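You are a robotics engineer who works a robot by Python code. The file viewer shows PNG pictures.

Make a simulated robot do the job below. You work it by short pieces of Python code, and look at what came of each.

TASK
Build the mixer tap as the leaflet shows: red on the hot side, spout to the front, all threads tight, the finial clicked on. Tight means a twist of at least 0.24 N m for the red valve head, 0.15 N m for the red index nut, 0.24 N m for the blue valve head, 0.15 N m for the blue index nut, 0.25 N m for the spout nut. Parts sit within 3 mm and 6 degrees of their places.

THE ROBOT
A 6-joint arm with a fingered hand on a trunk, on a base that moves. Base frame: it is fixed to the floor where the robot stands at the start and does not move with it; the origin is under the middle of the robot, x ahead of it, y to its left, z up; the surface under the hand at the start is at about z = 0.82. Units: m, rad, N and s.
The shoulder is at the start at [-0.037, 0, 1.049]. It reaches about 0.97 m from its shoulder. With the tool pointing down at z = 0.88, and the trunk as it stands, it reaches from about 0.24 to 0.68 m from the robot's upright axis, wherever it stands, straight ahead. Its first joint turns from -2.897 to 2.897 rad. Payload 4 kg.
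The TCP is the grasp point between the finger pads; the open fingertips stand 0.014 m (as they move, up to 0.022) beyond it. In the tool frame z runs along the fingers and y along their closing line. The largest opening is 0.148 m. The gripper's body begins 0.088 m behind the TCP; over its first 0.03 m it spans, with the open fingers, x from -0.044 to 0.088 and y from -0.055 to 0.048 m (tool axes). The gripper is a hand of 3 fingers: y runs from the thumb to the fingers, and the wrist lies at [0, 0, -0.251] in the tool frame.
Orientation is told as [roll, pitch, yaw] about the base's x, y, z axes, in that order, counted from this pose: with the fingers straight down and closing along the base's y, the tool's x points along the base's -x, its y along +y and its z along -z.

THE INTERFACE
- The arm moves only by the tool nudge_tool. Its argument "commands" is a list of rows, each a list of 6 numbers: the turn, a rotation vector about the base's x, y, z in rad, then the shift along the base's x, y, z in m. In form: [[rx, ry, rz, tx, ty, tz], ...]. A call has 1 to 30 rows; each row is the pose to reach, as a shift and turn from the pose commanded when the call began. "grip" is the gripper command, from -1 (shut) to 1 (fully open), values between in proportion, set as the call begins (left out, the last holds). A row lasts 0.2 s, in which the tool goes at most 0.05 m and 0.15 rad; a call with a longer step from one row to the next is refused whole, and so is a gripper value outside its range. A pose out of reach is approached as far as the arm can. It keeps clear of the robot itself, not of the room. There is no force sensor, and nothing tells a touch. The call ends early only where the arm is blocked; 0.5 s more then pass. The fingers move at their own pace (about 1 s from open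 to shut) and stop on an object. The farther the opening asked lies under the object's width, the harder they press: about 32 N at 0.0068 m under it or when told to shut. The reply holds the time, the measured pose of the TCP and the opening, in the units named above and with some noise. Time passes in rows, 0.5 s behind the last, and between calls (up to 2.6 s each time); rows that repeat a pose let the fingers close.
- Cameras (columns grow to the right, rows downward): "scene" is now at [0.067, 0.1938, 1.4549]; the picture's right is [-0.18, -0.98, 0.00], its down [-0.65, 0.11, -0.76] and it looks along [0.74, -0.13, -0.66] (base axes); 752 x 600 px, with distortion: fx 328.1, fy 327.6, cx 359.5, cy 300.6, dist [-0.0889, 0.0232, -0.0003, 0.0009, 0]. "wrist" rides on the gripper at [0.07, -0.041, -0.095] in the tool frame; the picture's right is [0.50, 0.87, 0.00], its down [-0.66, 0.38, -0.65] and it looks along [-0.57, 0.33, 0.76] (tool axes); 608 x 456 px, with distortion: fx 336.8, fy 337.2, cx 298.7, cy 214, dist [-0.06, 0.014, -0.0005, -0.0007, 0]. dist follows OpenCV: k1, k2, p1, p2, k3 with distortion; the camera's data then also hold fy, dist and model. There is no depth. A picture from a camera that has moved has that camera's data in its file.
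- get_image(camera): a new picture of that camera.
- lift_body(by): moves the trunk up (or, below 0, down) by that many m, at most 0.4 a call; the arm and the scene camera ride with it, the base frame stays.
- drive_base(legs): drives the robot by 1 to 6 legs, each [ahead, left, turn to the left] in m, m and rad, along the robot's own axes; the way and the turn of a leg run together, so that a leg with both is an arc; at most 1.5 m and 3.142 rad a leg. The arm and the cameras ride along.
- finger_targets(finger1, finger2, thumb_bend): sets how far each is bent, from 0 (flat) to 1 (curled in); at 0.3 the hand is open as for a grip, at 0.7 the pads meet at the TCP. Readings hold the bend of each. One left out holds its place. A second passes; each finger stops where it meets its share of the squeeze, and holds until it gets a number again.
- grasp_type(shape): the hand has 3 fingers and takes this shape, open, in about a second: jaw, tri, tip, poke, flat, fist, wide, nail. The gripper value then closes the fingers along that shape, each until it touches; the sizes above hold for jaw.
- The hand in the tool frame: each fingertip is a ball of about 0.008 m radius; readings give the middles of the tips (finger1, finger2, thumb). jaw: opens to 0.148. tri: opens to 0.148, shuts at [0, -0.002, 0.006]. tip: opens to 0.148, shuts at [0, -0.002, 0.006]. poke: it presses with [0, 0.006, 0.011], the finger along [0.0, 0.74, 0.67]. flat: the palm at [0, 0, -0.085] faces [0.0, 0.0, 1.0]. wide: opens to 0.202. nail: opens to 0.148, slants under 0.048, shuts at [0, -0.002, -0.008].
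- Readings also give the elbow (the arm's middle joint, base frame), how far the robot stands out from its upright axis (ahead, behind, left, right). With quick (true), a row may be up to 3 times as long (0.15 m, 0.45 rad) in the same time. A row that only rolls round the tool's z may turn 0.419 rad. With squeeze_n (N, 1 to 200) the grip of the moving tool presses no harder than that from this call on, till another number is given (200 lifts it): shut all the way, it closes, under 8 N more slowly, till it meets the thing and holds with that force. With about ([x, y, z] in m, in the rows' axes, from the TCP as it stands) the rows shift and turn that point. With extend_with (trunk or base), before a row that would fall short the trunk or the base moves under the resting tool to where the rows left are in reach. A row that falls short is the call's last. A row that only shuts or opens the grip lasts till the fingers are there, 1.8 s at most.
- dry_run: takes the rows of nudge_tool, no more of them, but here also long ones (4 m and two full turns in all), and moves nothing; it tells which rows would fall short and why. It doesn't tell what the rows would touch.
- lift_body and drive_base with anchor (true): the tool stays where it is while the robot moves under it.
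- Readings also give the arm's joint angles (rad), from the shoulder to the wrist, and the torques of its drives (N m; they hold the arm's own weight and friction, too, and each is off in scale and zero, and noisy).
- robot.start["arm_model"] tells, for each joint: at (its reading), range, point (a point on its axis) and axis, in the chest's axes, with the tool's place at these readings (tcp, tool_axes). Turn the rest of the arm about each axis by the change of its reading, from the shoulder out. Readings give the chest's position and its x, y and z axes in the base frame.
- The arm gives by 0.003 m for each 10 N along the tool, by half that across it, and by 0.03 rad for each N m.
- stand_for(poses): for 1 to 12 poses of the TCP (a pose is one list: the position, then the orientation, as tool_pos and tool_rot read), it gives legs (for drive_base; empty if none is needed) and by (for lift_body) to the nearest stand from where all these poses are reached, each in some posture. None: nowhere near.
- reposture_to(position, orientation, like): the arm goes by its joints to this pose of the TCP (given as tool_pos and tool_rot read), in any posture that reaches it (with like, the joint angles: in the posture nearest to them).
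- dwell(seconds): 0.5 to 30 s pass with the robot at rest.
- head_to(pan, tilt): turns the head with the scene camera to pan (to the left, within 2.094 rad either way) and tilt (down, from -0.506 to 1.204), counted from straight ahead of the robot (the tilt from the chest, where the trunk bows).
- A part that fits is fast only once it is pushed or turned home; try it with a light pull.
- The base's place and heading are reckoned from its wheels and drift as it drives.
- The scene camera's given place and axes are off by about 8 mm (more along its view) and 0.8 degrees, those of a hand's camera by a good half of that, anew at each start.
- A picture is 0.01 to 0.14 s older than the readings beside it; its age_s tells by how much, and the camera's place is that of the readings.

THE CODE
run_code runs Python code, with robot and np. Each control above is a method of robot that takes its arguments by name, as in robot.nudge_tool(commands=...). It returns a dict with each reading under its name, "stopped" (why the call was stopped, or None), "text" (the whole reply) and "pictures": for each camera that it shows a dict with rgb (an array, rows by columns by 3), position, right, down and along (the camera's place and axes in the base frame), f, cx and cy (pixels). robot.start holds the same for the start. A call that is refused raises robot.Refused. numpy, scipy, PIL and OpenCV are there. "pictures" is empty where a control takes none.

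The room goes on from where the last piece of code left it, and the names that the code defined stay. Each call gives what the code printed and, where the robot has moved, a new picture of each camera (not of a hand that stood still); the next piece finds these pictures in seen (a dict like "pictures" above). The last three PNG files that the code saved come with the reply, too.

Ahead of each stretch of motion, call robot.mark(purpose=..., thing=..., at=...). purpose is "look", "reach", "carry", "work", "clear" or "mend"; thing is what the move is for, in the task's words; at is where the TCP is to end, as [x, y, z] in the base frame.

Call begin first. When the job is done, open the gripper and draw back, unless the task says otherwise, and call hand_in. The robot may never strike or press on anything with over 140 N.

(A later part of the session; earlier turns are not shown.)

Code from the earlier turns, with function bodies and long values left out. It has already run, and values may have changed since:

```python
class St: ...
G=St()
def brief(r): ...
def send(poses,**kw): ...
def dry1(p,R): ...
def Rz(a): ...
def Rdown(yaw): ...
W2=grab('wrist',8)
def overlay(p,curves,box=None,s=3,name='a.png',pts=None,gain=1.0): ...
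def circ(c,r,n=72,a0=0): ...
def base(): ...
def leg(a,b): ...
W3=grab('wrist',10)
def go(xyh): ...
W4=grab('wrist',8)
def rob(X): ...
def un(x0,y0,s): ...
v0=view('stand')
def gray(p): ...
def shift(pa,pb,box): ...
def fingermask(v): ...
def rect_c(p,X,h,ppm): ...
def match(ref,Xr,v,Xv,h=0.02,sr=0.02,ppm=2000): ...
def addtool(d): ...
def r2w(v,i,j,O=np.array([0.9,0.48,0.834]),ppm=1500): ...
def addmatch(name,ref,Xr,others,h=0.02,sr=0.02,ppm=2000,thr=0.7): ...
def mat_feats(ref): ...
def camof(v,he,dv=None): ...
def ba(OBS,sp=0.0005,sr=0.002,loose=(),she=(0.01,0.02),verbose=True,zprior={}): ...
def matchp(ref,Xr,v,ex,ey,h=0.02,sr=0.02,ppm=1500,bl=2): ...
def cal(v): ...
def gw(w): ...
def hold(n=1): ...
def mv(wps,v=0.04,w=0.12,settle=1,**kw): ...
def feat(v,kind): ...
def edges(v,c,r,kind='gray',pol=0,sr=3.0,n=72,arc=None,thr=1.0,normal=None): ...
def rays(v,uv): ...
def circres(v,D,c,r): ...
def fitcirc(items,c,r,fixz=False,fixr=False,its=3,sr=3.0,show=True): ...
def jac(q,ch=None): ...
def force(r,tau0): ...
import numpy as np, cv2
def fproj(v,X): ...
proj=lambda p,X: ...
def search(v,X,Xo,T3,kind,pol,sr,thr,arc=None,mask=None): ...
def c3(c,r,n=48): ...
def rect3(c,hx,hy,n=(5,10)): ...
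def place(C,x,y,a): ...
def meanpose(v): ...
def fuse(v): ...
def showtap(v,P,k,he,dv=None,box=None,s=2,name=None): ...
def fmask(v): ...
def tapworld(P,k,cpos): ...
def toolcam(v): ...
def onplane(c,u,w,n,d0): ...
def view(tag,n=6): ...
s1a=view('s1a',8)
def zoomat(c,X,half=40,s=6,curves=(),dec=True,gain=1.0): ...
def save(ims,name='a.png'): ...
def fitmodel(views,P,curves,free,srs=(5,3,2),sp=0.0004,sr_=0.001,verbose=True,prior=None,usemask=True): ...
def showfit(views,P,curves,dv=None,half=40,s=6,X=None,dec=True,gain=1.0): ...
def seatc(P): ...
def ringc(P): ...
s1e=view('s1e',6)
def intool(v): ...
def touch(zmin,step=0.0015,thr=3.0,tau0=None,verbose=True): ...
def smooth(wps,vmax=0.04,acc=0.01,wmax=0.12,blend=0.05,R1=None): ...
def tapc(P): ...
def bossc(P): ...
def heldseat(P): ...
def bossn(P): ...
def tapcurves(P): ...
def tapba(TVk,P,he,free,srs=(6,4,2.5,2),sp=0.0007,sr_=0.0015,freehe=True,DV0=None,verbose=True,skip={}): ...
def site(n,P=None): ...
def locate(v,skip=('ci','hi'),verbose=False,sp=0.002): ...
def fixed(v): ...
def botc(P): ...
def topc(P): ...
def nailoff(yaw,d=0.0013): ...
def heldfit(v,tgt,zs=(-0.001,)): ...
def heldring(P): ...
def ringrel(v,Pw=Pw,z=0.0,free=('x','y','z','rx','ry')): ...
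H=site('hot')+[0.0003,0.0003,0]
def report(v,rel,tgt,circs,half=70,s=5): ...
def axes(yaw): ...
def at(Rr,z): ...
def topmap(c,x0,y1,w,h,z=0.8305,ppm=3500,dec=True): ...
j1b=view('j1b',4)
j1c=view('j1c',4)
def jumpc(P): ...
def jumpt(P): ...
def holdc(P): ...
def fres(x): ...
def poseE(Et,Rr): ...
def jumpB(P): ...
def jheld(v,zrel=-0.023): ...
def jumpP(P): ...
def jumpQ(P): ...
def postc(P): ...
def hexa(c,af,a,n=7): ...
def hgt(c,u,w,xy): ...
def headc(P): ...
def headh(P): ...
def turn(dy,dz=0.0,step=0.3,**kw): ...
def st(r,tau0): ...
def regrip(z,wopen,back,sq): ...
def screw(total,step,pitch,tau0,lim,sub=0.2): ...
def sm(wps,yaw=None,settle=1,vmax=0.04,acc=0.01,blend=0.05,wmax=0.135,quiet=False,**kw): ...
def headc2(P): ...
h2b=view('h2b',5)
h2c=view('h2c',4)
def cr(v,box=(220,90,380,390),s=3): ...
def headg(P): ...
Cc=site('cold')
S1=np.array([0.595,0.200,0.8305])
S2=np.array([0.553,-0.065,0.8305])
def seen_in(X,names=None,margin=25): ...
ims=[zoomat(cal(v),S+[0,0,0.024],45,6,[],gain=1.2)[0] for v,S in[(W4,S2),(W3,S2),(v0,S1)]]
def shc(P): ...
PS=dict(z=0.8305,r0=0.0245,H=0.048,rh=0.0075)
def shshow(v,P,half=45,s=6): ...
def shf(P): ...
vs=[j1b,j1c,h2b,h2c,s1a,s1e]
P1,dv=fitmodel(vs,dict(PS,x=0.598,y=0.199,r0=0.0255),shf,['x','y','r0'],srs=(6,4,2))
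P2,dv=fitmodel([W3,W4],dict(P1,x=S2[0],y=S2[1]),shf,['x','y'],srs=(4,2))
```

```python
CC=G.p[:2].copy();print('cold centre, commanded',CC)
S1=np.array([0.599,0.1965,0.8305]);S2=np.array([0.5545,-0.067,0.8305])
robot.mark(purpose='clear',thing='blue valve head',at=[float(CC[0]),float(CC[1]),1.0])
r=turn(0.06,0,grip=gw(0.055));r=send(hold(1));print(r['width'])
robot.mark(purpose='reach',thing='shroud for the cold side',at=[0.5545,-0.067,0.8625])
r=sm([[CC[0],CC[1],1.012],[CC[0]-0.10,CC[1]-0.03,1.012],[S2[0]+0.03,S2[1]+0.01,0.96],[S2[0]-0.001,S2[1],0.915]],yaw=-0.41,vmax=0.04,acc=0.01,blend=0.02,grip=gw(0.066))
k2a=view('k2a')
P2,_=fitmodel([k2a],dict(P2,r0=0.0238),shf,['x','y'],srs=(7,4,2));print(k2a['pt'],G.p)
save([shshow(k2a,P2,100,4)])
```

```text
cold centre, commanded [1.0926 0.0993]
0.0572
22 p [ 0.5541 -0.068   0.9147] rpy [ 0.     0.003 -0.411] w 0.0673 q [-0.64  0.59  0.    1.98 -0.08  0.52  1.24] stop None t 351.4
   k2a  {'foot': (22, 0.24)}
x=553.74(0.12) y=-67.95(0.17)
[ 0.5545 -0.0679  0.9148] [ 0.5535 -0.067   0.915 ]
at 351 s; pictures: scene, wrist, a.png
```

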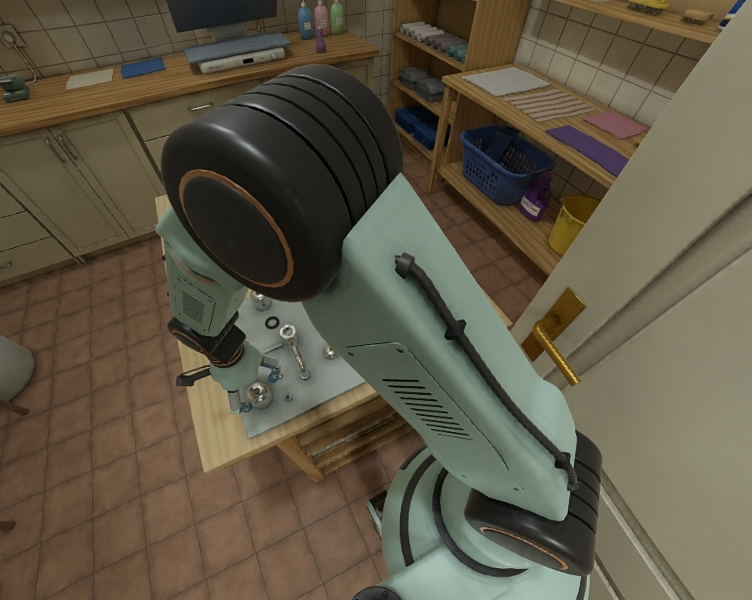

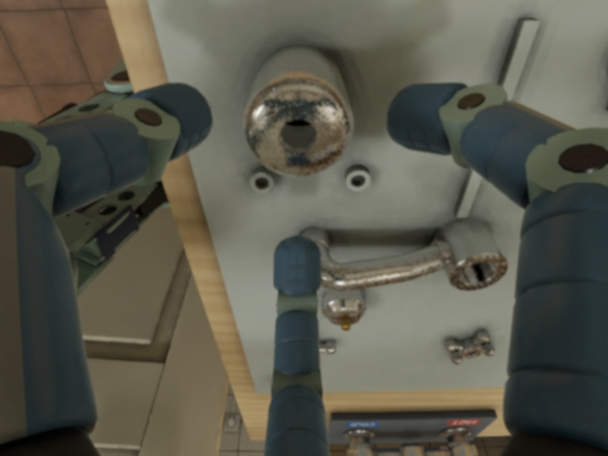

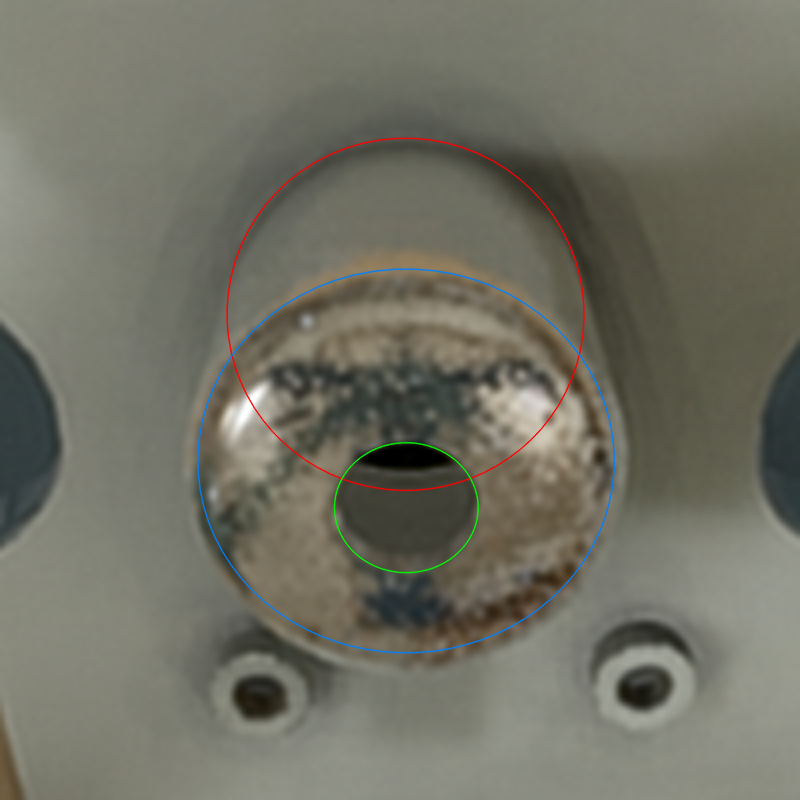

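```python
pg=G.p[:2]+np.array([-0.0007,0])
r=sm([[pg[0],pg[1],0.8625]],vmax=0.02,acc=0.008,settle=1)
r=send(hold(2),grip=-1,squeeze_n=12);print(brief(r),r['fingertips'])
k2b=view('k2b',4)
robot.mark(purpose='carry',thing='shroud for the cold side',at=[float(CC[0]),float(CC[1]),0.93])
r=sm([[pg[0],pg[1],0.895]],vmax=0.012,acc=0.006,settle=0)
k2c=view('k2c',4);print(k2b['pt'],k2c['pt'])
def heldsh(v,dz=0.032,half=100,s=4):
    P=dict(P2,x=v['pt'][0],y=v['pt'][1],z=v['pt'][2]-dz);return shshow(v,P,half,s)
save([heldsh(k2b),heldsh(k2c)])
```

```text
7 p [ 0.5542 -0.0673  0.8623] rpy [ 0.     0.003 -0.413] w 0.0673 q [-0.64  0.71  0.    1.96 -0.1   0.42  1.25] stop None t 352.9
p [ 0.5543 -0.0675  0.8623] rpy [ 0.     0.002 -0.41 ] w 0.0448 q [-0.64  0.71  0.    1.96 -0.1   0.42  1.25] stop None t 354.6 [[0.0245, 0.0134, 0.005], [-0.0246, 0.0155, 0.0048], [-0.0004, -0.0298, 0.0048]]
5 p [ 0.5556 -0.068   0.8949] rpy [ 0.     0.002 -0.41 ] w 0.0448 q [-0.64  0.63  0.    1.97 -0.08  0.48  1.24] stop None t 356.0
[ 0.5545 -0.0673  0.8624] [ 0.5551 -0.0677  0.8944]
at 356 s; pictures: scene, wrist, a.png
```

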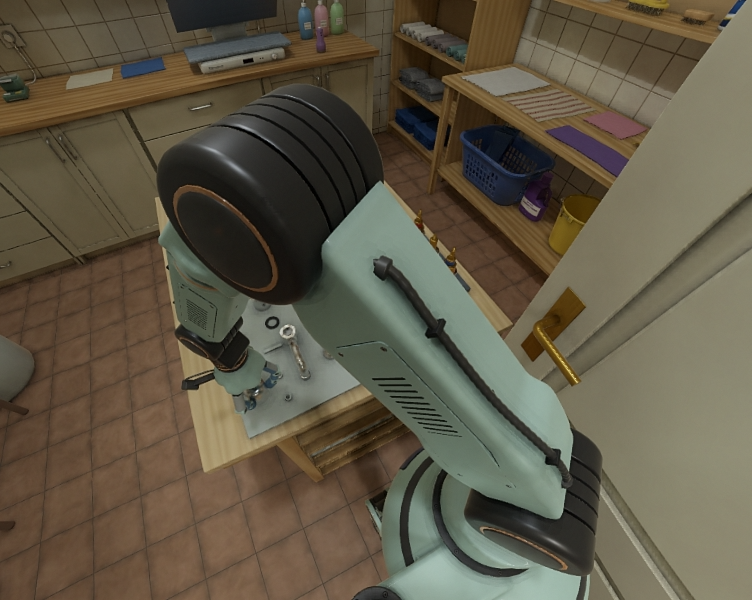

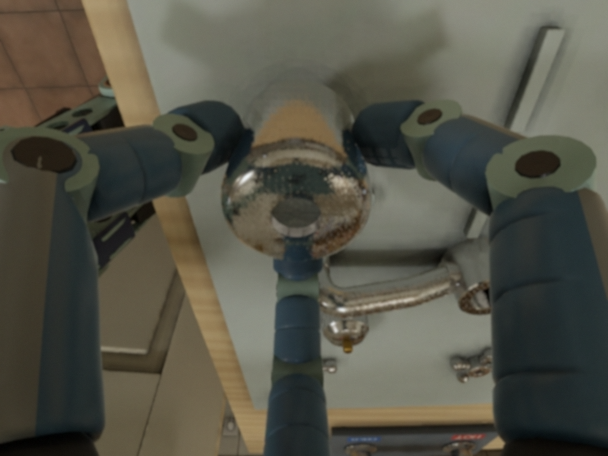

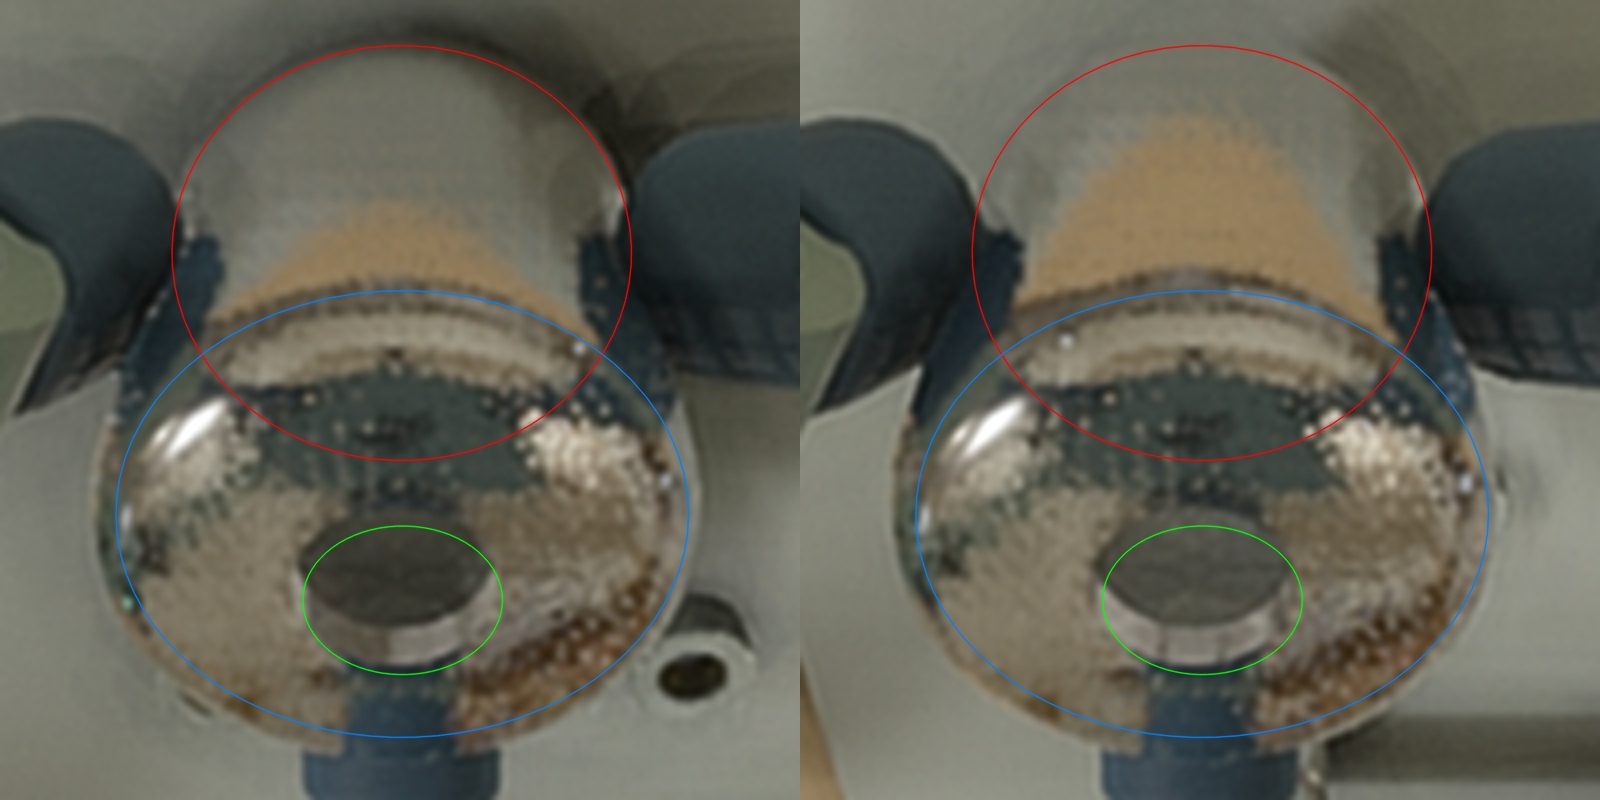

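```python
r=sm([[pg[0]+0.01,pg[1]+0.003,0.96],[0.70,-0.02,1.025],[CC[0]-0.03,CC[1]-0.008,1.025],[CC[0],CC[1],1.022],[CC[0],CC[1],1.000]],vmax=0.04,acc=0.009,blend=0.02)
k2d=view('k2d');print(locate(k2d),k2d['pt'],G.p,Cc)
w=fixed(k2d);im=zoomat(cal(w),Cc+[0,0,0.02],130,3,[circ(np.r_[Cc[:2],0.8975],0.024),circ(np.r_[Cc[:2],0.938],0.0122),circ(np.r_[Cc[:2],0.9777],0.0028),circ(w['pt']-[0,0,0.032],0.0238)],gain=1.3)[0];save([im])
```

```text
22 p [1.0935 0.0979 1.0002] rpy [ 0.001 -0.002 -0.409] w 0.0447 q [ 0.54  0.6   0.    1.61  0.04  0.87 -0.04] stop None t 360.6
[1.0945 0.099  1.0007] [1.0939 0.0991 1.0003] [1.0926 0.0993 1.    ] [1.0934 0.099  0.9048]
at 361 s; pictures: scene, wrist, a.png
```

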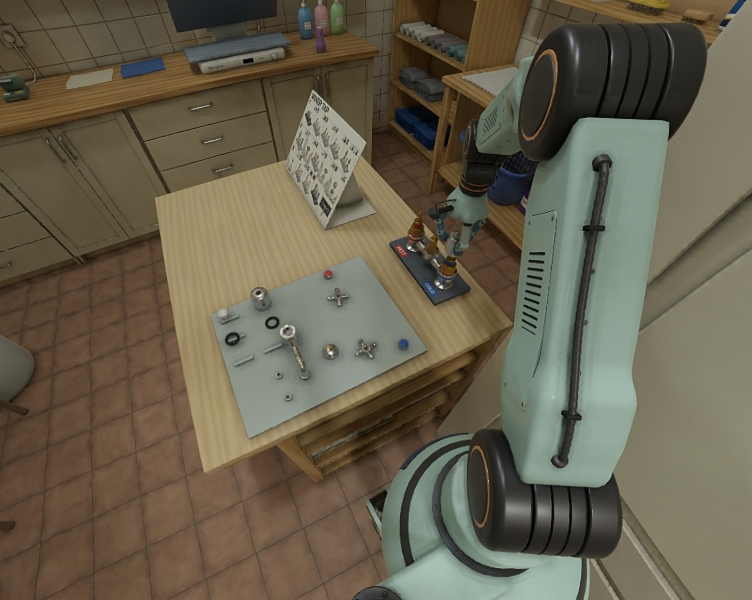

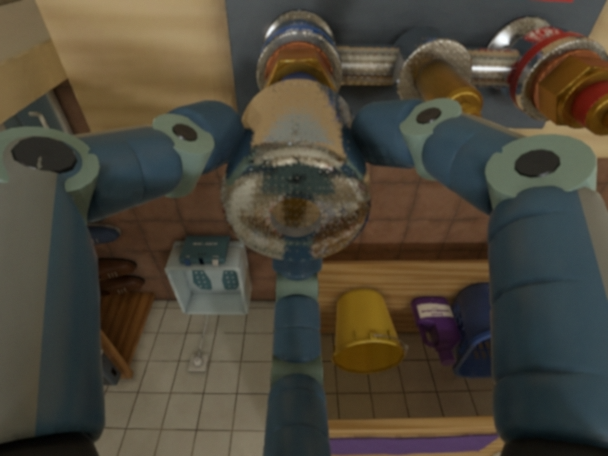

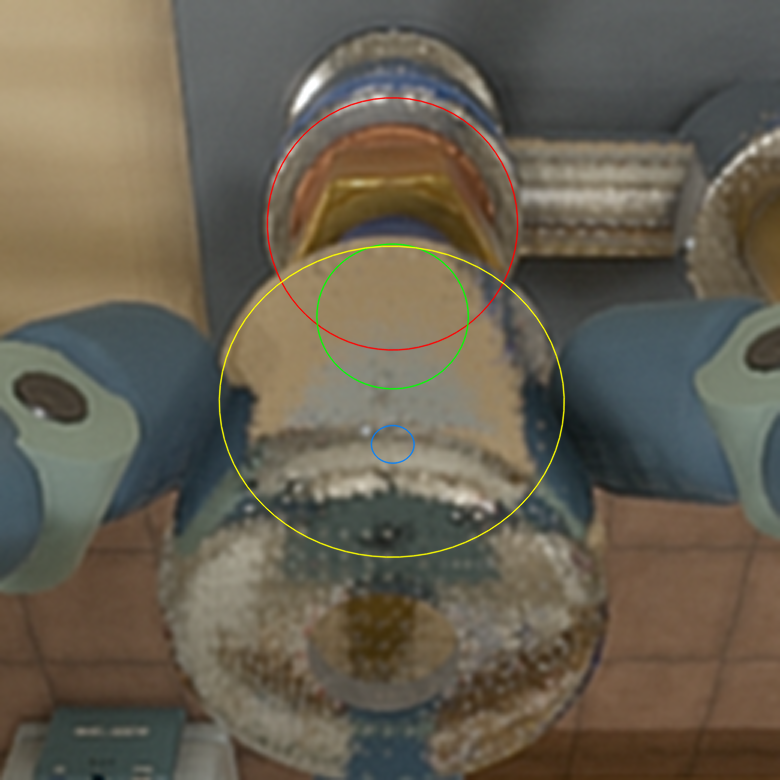

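```python
pk=CC+np.array([0.0005,0.0009])
r=sm([[pk[0],pk[1],0.99],[pk[0],pk[1],0.941]],vmax=0.012,acc=0.005,blend=0.004,settle=0);tau0=np.array(r['joint torques'])
k2e=view('k2e',4);print(k2e['pt'])
c=cal(k2e);im=zoomat(c,k2e['pt']+[0,0,0.019],60,7,[],gain=1.3)[0];save([im])
```

```text
8 p [1.0951 0.1006 0.9403] rpy [ 0.001 -0.002 -0.409] w 0.0447 q [ 0.54  0.7   0.    1.63  0.05  0.76 -0.04] stop None t 362.5
[1.095  0.1    0.9407]
at 363 s; pictures: scene, wrist, a.png
```

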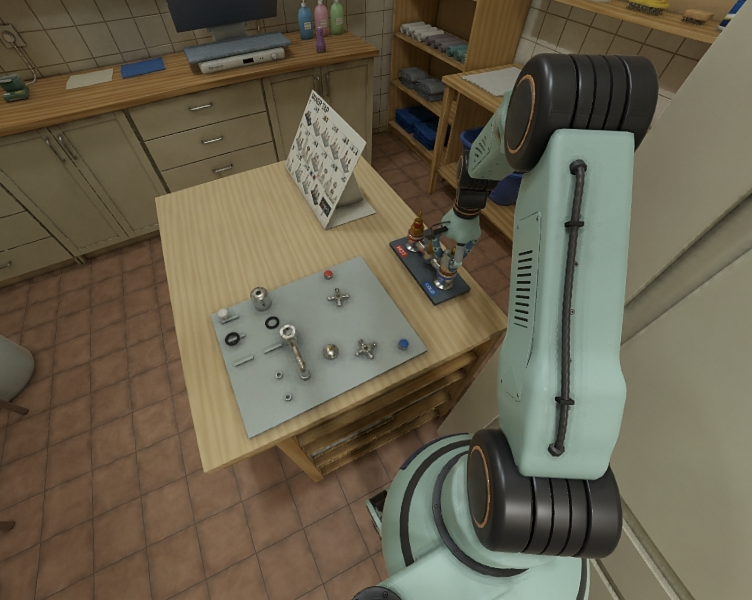

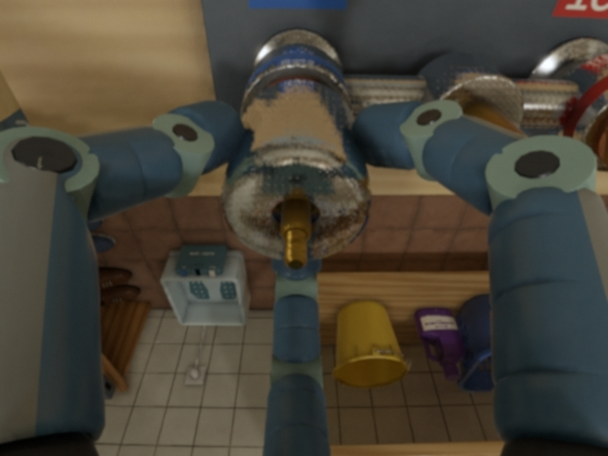

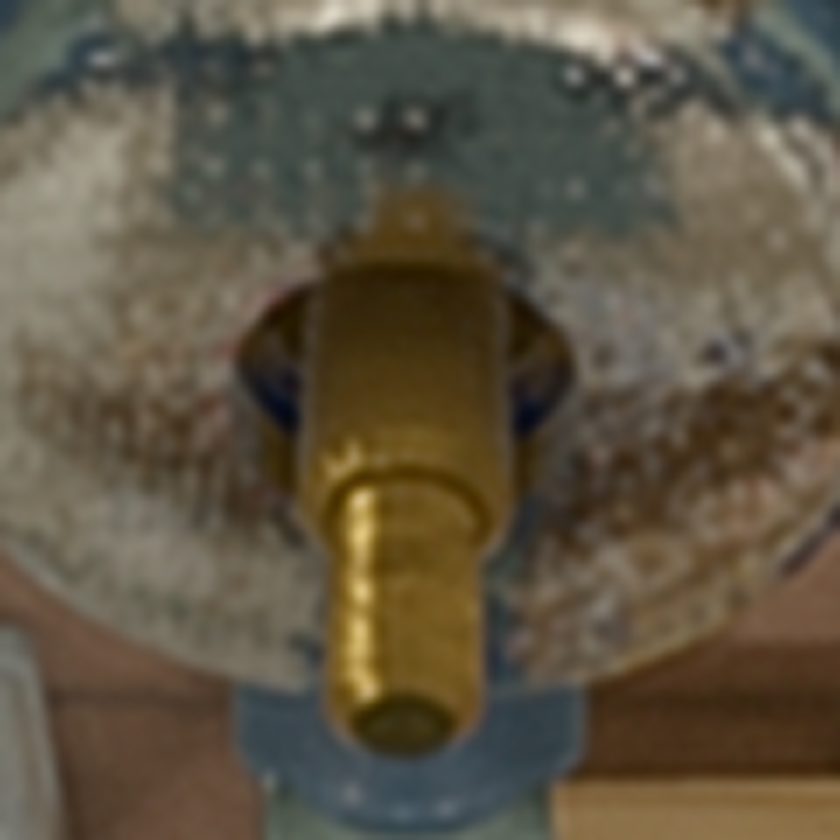

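```python
r=sm([[pk[0],pk[1],0.9345]],vmax=0.004,acc=0.003,settle=0);print(force(r,tau0))
ok,F=touch(0.924,step=0.002,thr=2.5,tau0=tau0);print(ok,F)
k2f=view('k2f',4);print(k2f['pt'])
c=cal(k2f);save([zoomat(c,k2f['pt']+[0,0,0.0],130,3,[],gain=1.3)[0]])
```

```text
3 p [1.0938 0.099  0.9353] rpy [ 0.001 -0.002 -0.409] w 0.0447 q [ 0.54  0.7   0.    1.64  0.05  0.74 -0.04] stop None t 363.6
[ 0.0147 -0.2972 -0.3753]
 z 0.9325 [1.0942, 0.1, 0.9322] [ 0.3  0.  -0.5] 0.0451
 z 0.9305 [1.0938, 0.0996, 0.9326] [-0.4 -0.4 -2.7] 0.0452
True [-0.3735 -0.3696 -2.6777]
[1.0944 0.1002 0.9323]
at 365 s; pictures: scene, wrist, a.png
```

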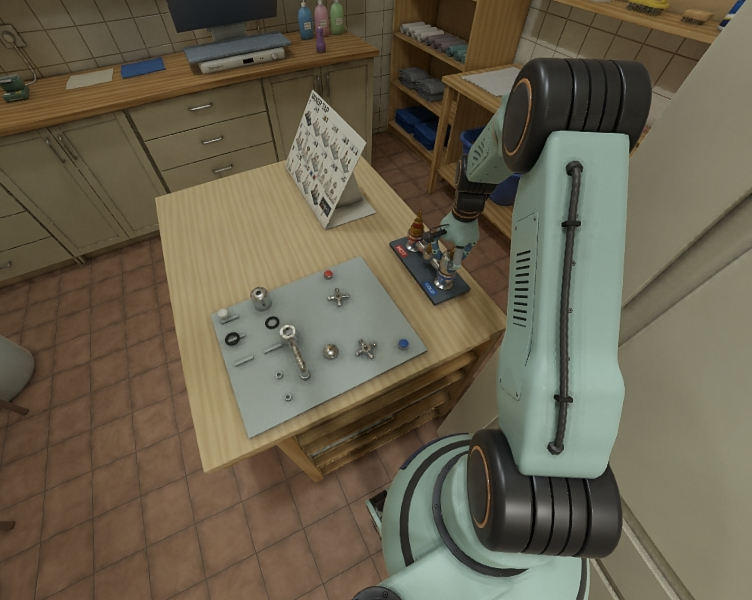

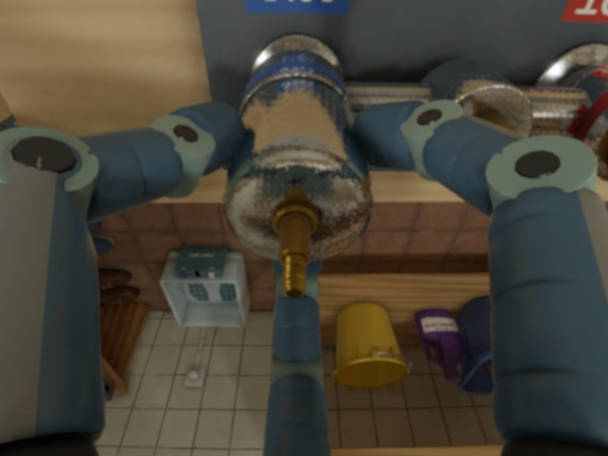

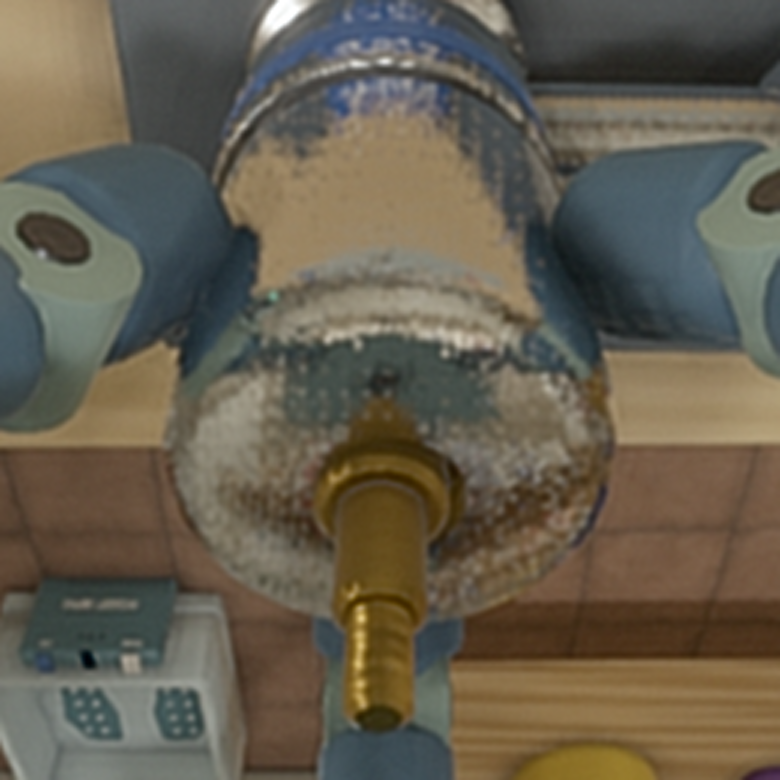

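```python
print(locate(k2f));w=fixed(k2f);c=cal(w)
a_=zoomat(c,np.r_[Cc[:2]-axes(G.yaw)[1][:2]*0.018,0.897],65,7,[],gain=1.3)[0]
b_=zoomat(c,np.r_[Cc[:2]-axes(G.yaw)[1][:2]*0.018,0.897],65,7,[circ(np.r_[Cc[:2],0.8975],0.0238),circ(np.r_[Cc[:2],0.9],0.0238)],gain=1.3)[0]
save([a_,b_])
print(locate(k2e));w=fixed(k2e);c=cal(w)
a_=zoomat(c,np.r_[Cc[:2]-axes(G.yaw)[1][:2]*0.018,0.897],65,7,[],gain=1.3)[0]
b_=zoomat(c,np.r_[Cc[:2]-axes(G.yaw)[1][:2]*0.018,0.897],65,7,[circ(np.r_[Cc[:2],0.8975],0.0238),circ(np.r_[Cc[:2],0.9087],0.0238)],gain=1.3)[0]
save([a_,b_],'b.png')
```

```text
[1.0944 0.1002 0.9317]
[1.0951 0.0999 0.9401]
at 365 s; pictures: a.png, b.png
```

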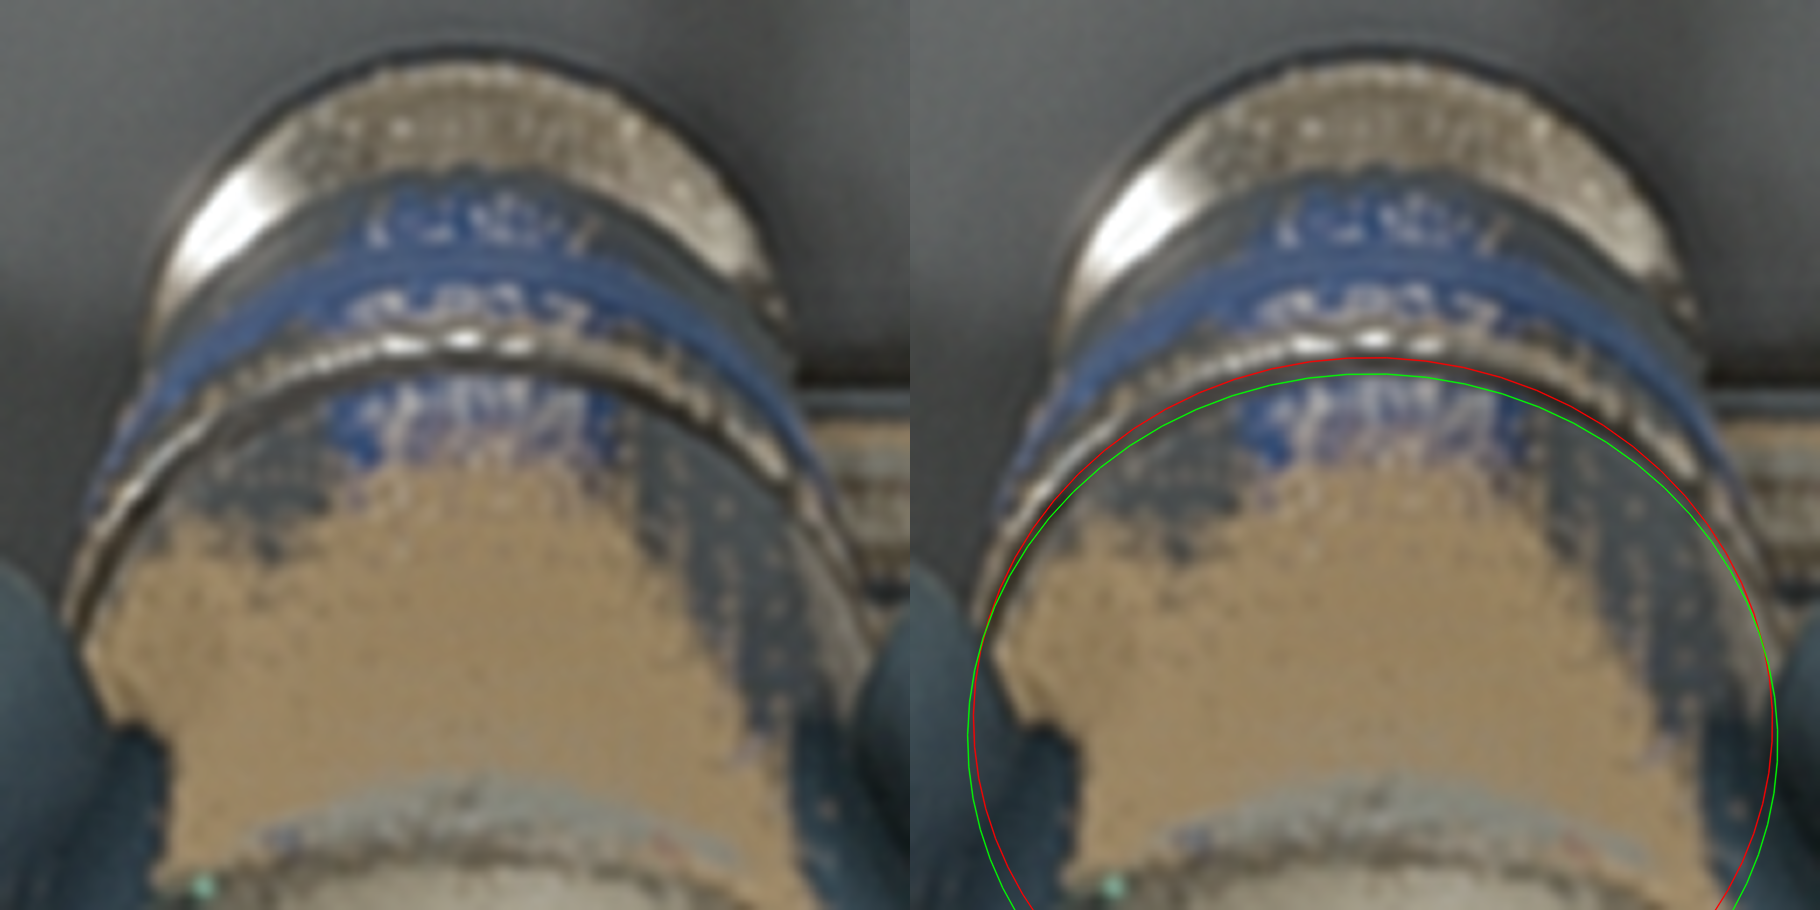

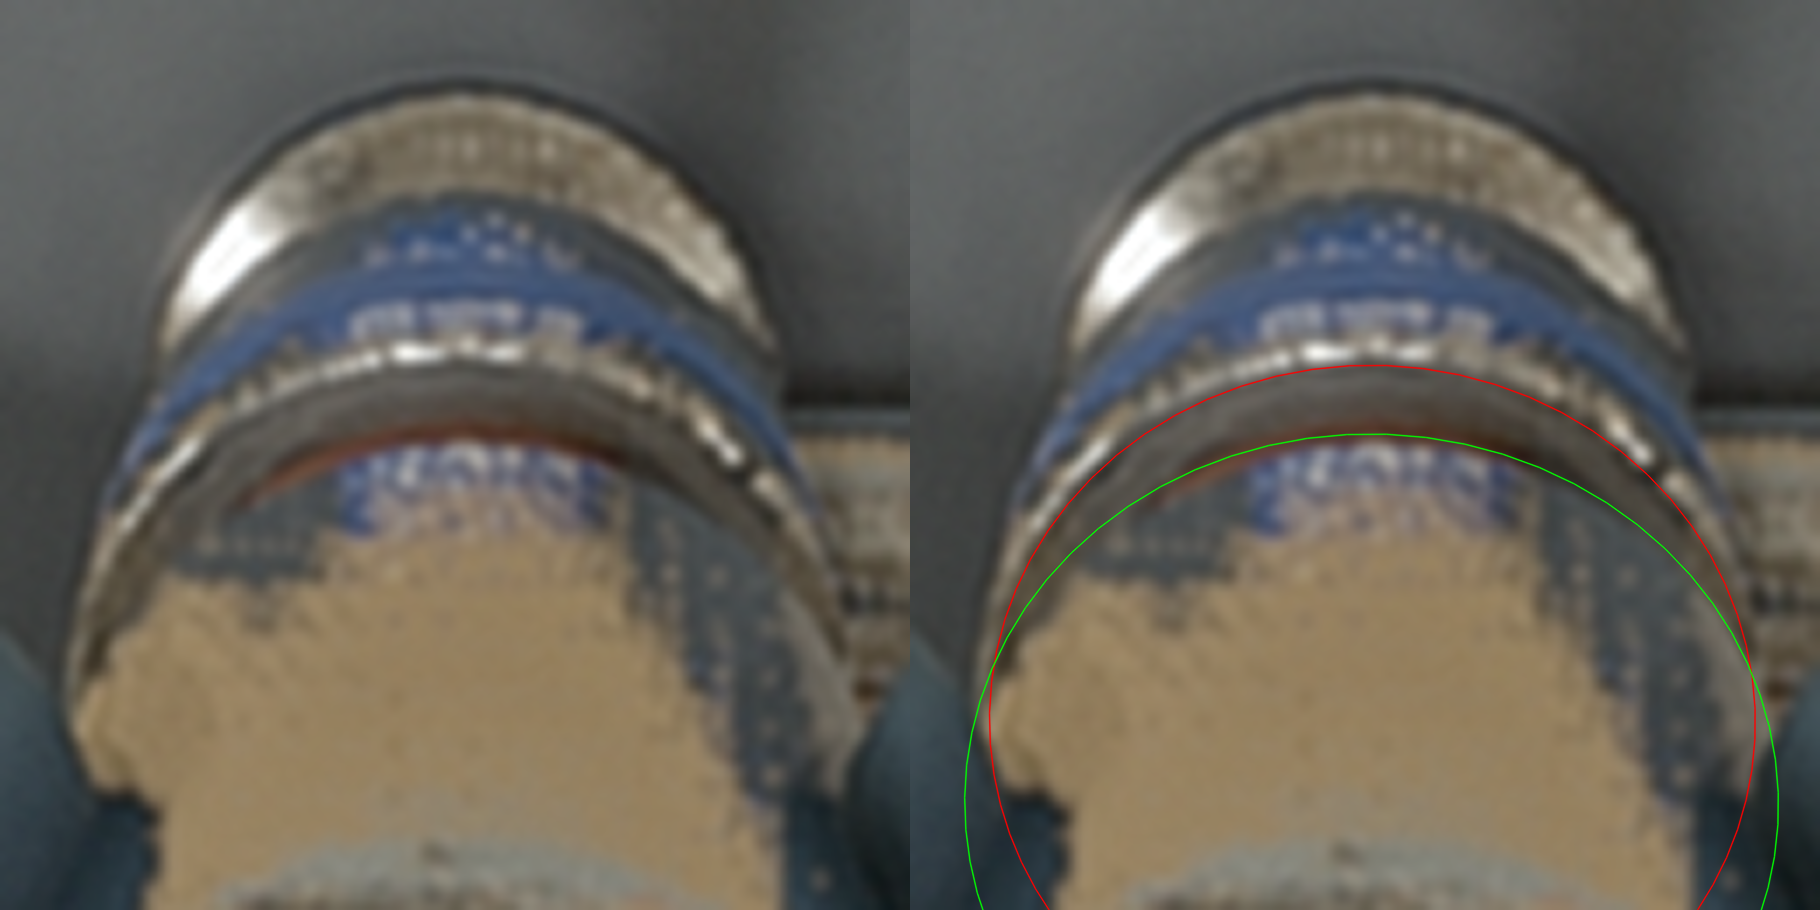

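```python
r=send([(G.p+[0,-0.0012,0],G.R),(G.p+[0,-0.0012,-0.001],G.R)]);print(r['tool_pos'],force(r,tau0))
F=force(r,tau0)
if F[2]>-3.5: ok,F=touch(0.9255,step=0.0015,thr=3.5,tau0=tau0)
k2g=view('k2g',4);print(k2g['pt'],locate(k2g))
c=cal(fixed(k2g));save([zoomat(c,k2g['pt']+[0,0,0.0],130,3,[],gain=1.3)[0],zoomat(c,np.r_[Cc[:2]-axes(G.yaw)[1][:2]*0.018,0.897],65,6,[],gain=1.3)[0]])
```

```text
[1.0938, 0.0988, 0.9305] [ 0.3451 -0.3778 -2.0798]
 z 0.928 [1.0943, 0.0992, 0.9283] [ 0.1 -0.2 -0. ] 0.0452
 z 0.9265 [1.095, 0.0994, 0.9275] [ 0.2  0.2 -3.7] 0.0452
[1.0951 0.0993 0.9277] [1.095  0.0989 0.9279]
at 367 s; pictures: scene, wrist, a.png
```

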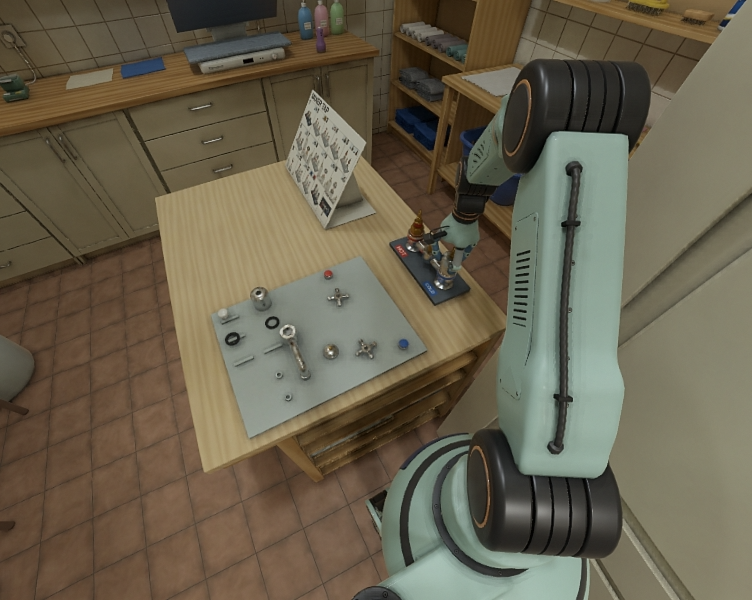

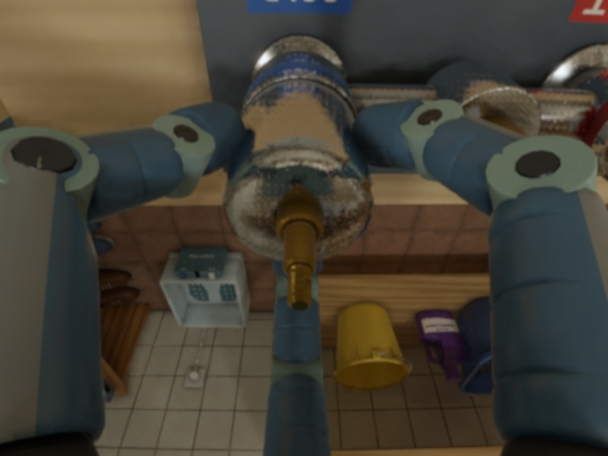

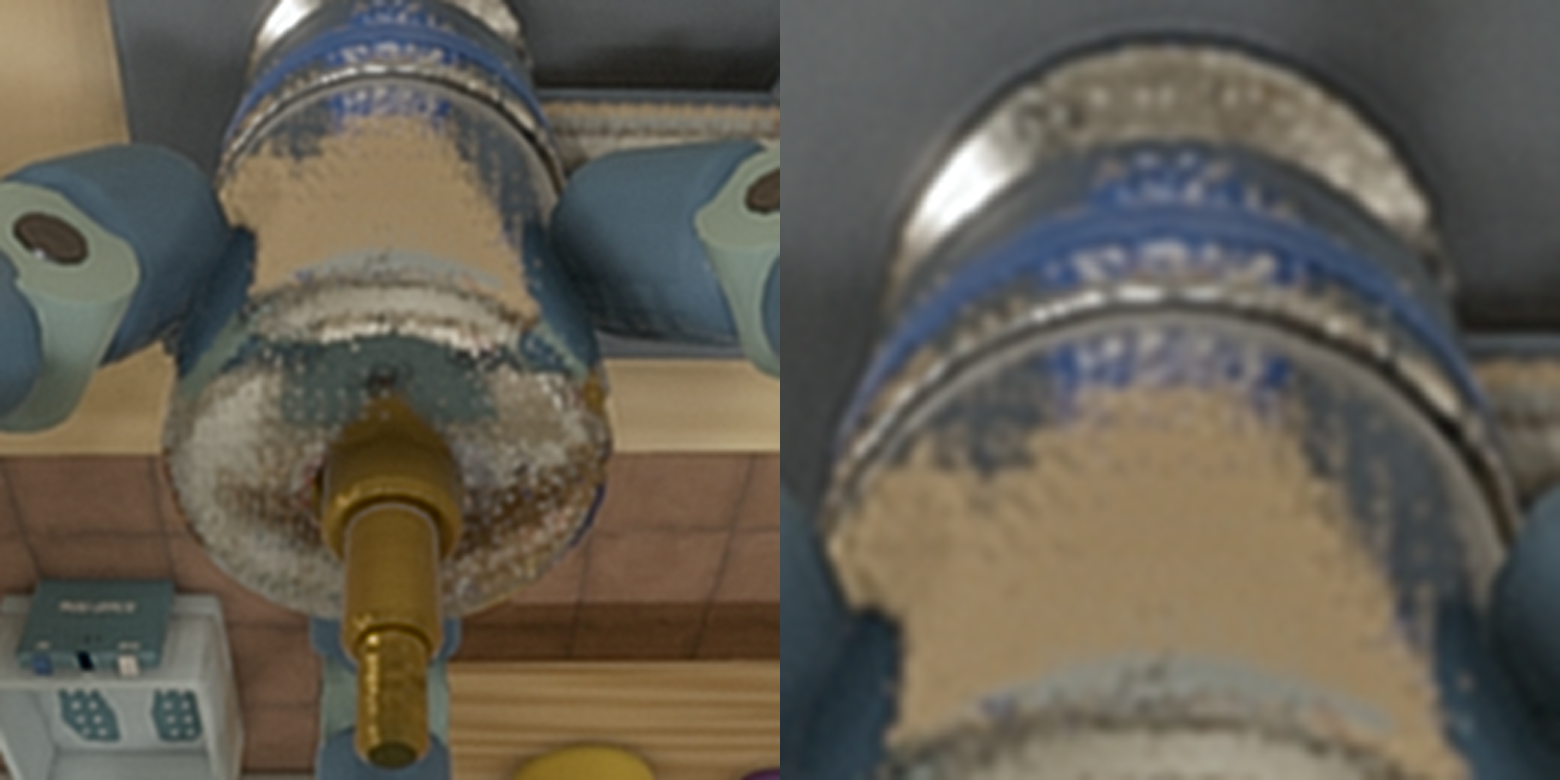

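```python
pk=G.p[:2].copy()
robot.mark(purpose='clear',thing='shroud for the cold side',at=[float(pk[0]),float(pk[1]),1.01])
r=send(hold(2),grip=gw(0.066));print(r['width'])
robot.mark(purpose='reach',thing='shroud for the hot side',at=[0.599,0.1965,0.8625])
r=sm([[pk[0],pk[1],1.012],[pk[0]-0.10,pk[1]+0.015,1.012],[S1[0]+0.03,S1[1]-0.005,0.96],[S1[0]-0.0012,S1[1]+0.0005,0.915]],vmax=0.04,acc=0.01,blend=0.02)
k1a=view('k1a')
P1,_=fitmodel([k1a],dict(P2,x=S1[0],y=S1[1]),shf,['x','y'],srs=(7,4,2));print(k1a['pt'],G.p)
save([shshow(k1a,P1,100,4)])
```

```text
0.0661
21 p [0.5993 0.1968 0.915 ] rpy [ 0.001 -0.004 -0.409] w 0.0659 q [-0.31  1.    0.    1.07 -0.03  1.01  0.85] stop None t 372.3
   k1a  {'foot': (9, 0.36)}
x=596.92(0.15) y=197.67(0.19)
[0.5999 0.1971 0.9153] [0.5978 0.197  0.915 ]
at 372 s; pictures: scene, wrist, a.png
```

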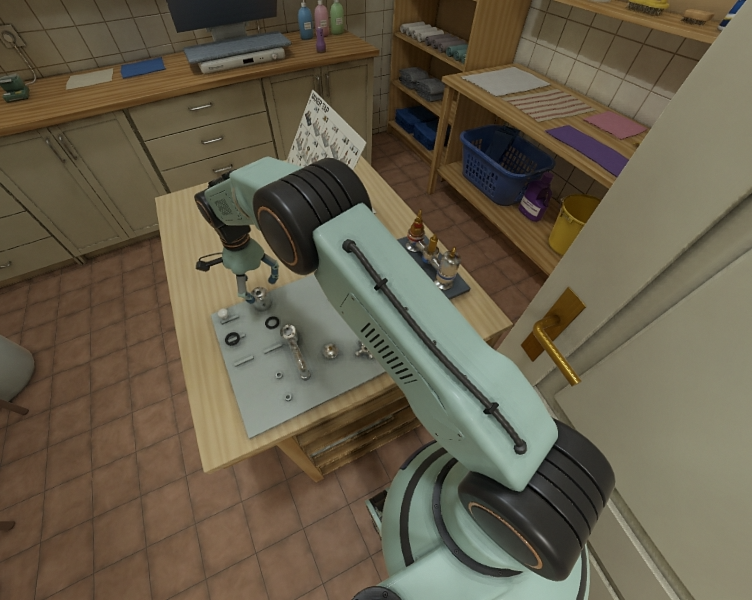

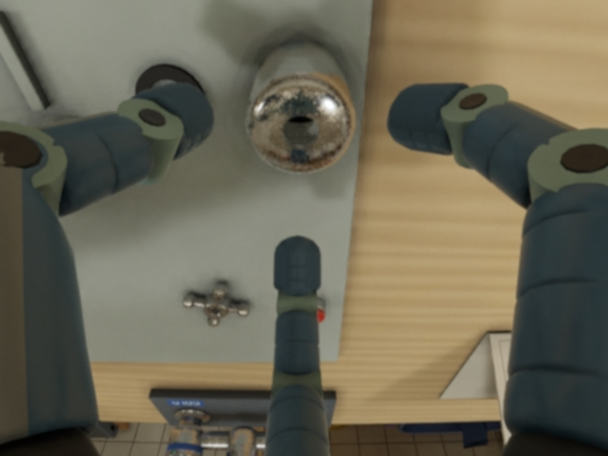

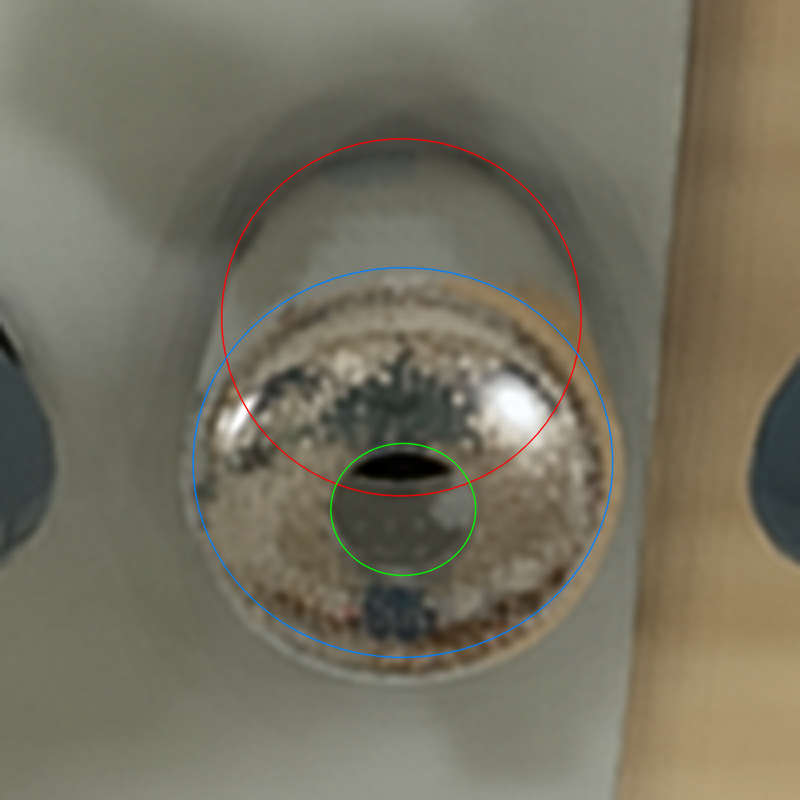

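```python
pg=G.p[:2]+np.array([-0.002,0.0005])
r=sm([[pg[0],pg[1],0.9],[pg[0],pg[1],0.8625]],vmax=0.02,acc=0.008,settle=1,blend=0.004)
r=send(hold(2),grip=-1,squeeze_n=12);print(brief(r),r['fingertips'])
k1b=view('k1b',4);print(k1b['pt'])
assert 0.042<r['width']<0.048
H=site('hot');HC=H[:2]-np.array([0.0018,0.0004])+np.array([0.0008,0.0002])
robot.mark(purpose='carry',thing='shroud for the hot side',at=[float(HC[0]),float(HC[1]),0.928])
r=sm([[pg[0],pg[1],0.90],[pg[0]+0.015,pg[1]+0.002,0.96],[0.74,0.215,1.025],[HC[0]-0.03,HC[1]-0.004,1.025],[HC[0],HC[1],1.022],[HC[0],HC[1],1.000]],vmax=0.04,acc=0.008,blend=0.02)
k1d=view('k1d');print(locate(k1d),k1d['pt'],G.p,H)
w=fixed(k1d);im=zoomat(cal(w),H+[0,0,0.02],130,3,[circ(np.r_[H[:2],0.896],0.024),circ(np.r_[H[:2],0.938],0.0122),circ(np.r_[H[:2],0.9777],0.0028),circ(w['pt']-[0,0,0.032],0.0238),circ(w['pt']+[0,0,0.019],0.0075)],gain=1.3)[0];save([im,heldsh(k1b)])
```

```text
7 p [0.5988 0.1964 0.8647] rpy [ 0.001 -0.002 -0.409] w 0.0659 q [-0.31  1.08  0.    1.06 -0.03  0.94  0.86] stop None t 374.0
p [0.5987 0.1962 0.8644] rpy [ 0.001 -0.002 -0.409] w 0.0398 q [-0.31  1.08  0.    1.06 -0.03  0.94  0.86] stop None t 375.5 [[0.0252, 0.0146, 0.0059], [-0.0262, 0.0156, 0.0061], [-0.0006, -0.0265, 0.006]]
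[0.5986 0.1969 0.8639]
Traceback (most recent call last):
  File "code142", line 5, in <module>
    assert 0.042<r['width']<0.048
           ^^^^^^^^^^^^^^^^^^^^^^
AssertionError
at 375 s; pictures: scene, wrist
```

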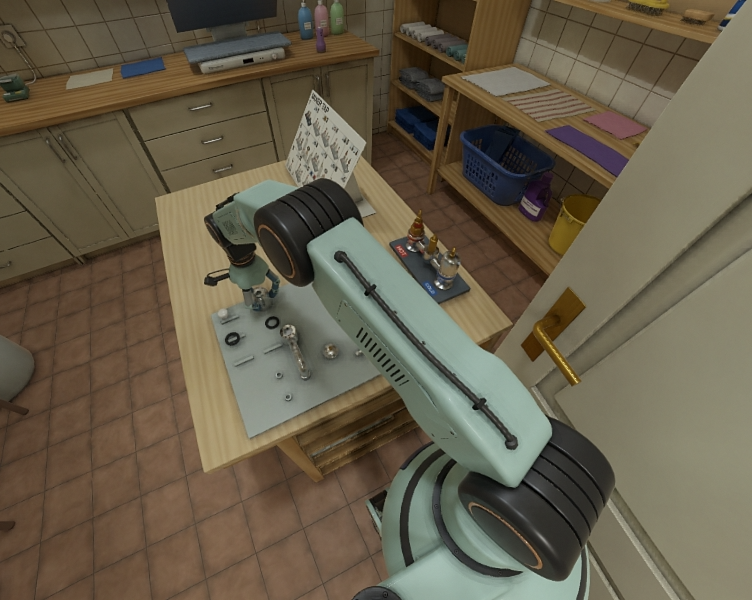

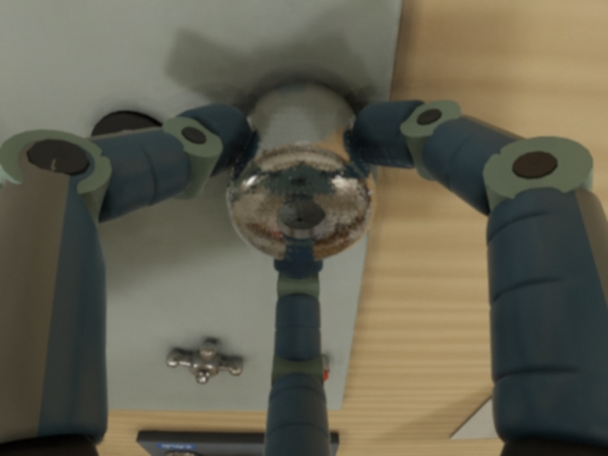

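```python
save([heldsh(k2b),heldsh(k1b,0.0335)])
def holec(P): return {'hole':(c3([P['x'],P['y'],P['z']],0.0075,48),'gray',0,[(20,160)])}
print(shift(k2b,k1b,(262,190,335,240)))
```

```text
[5.2163 1.5242]
at 375 s; pictures: a.png
```

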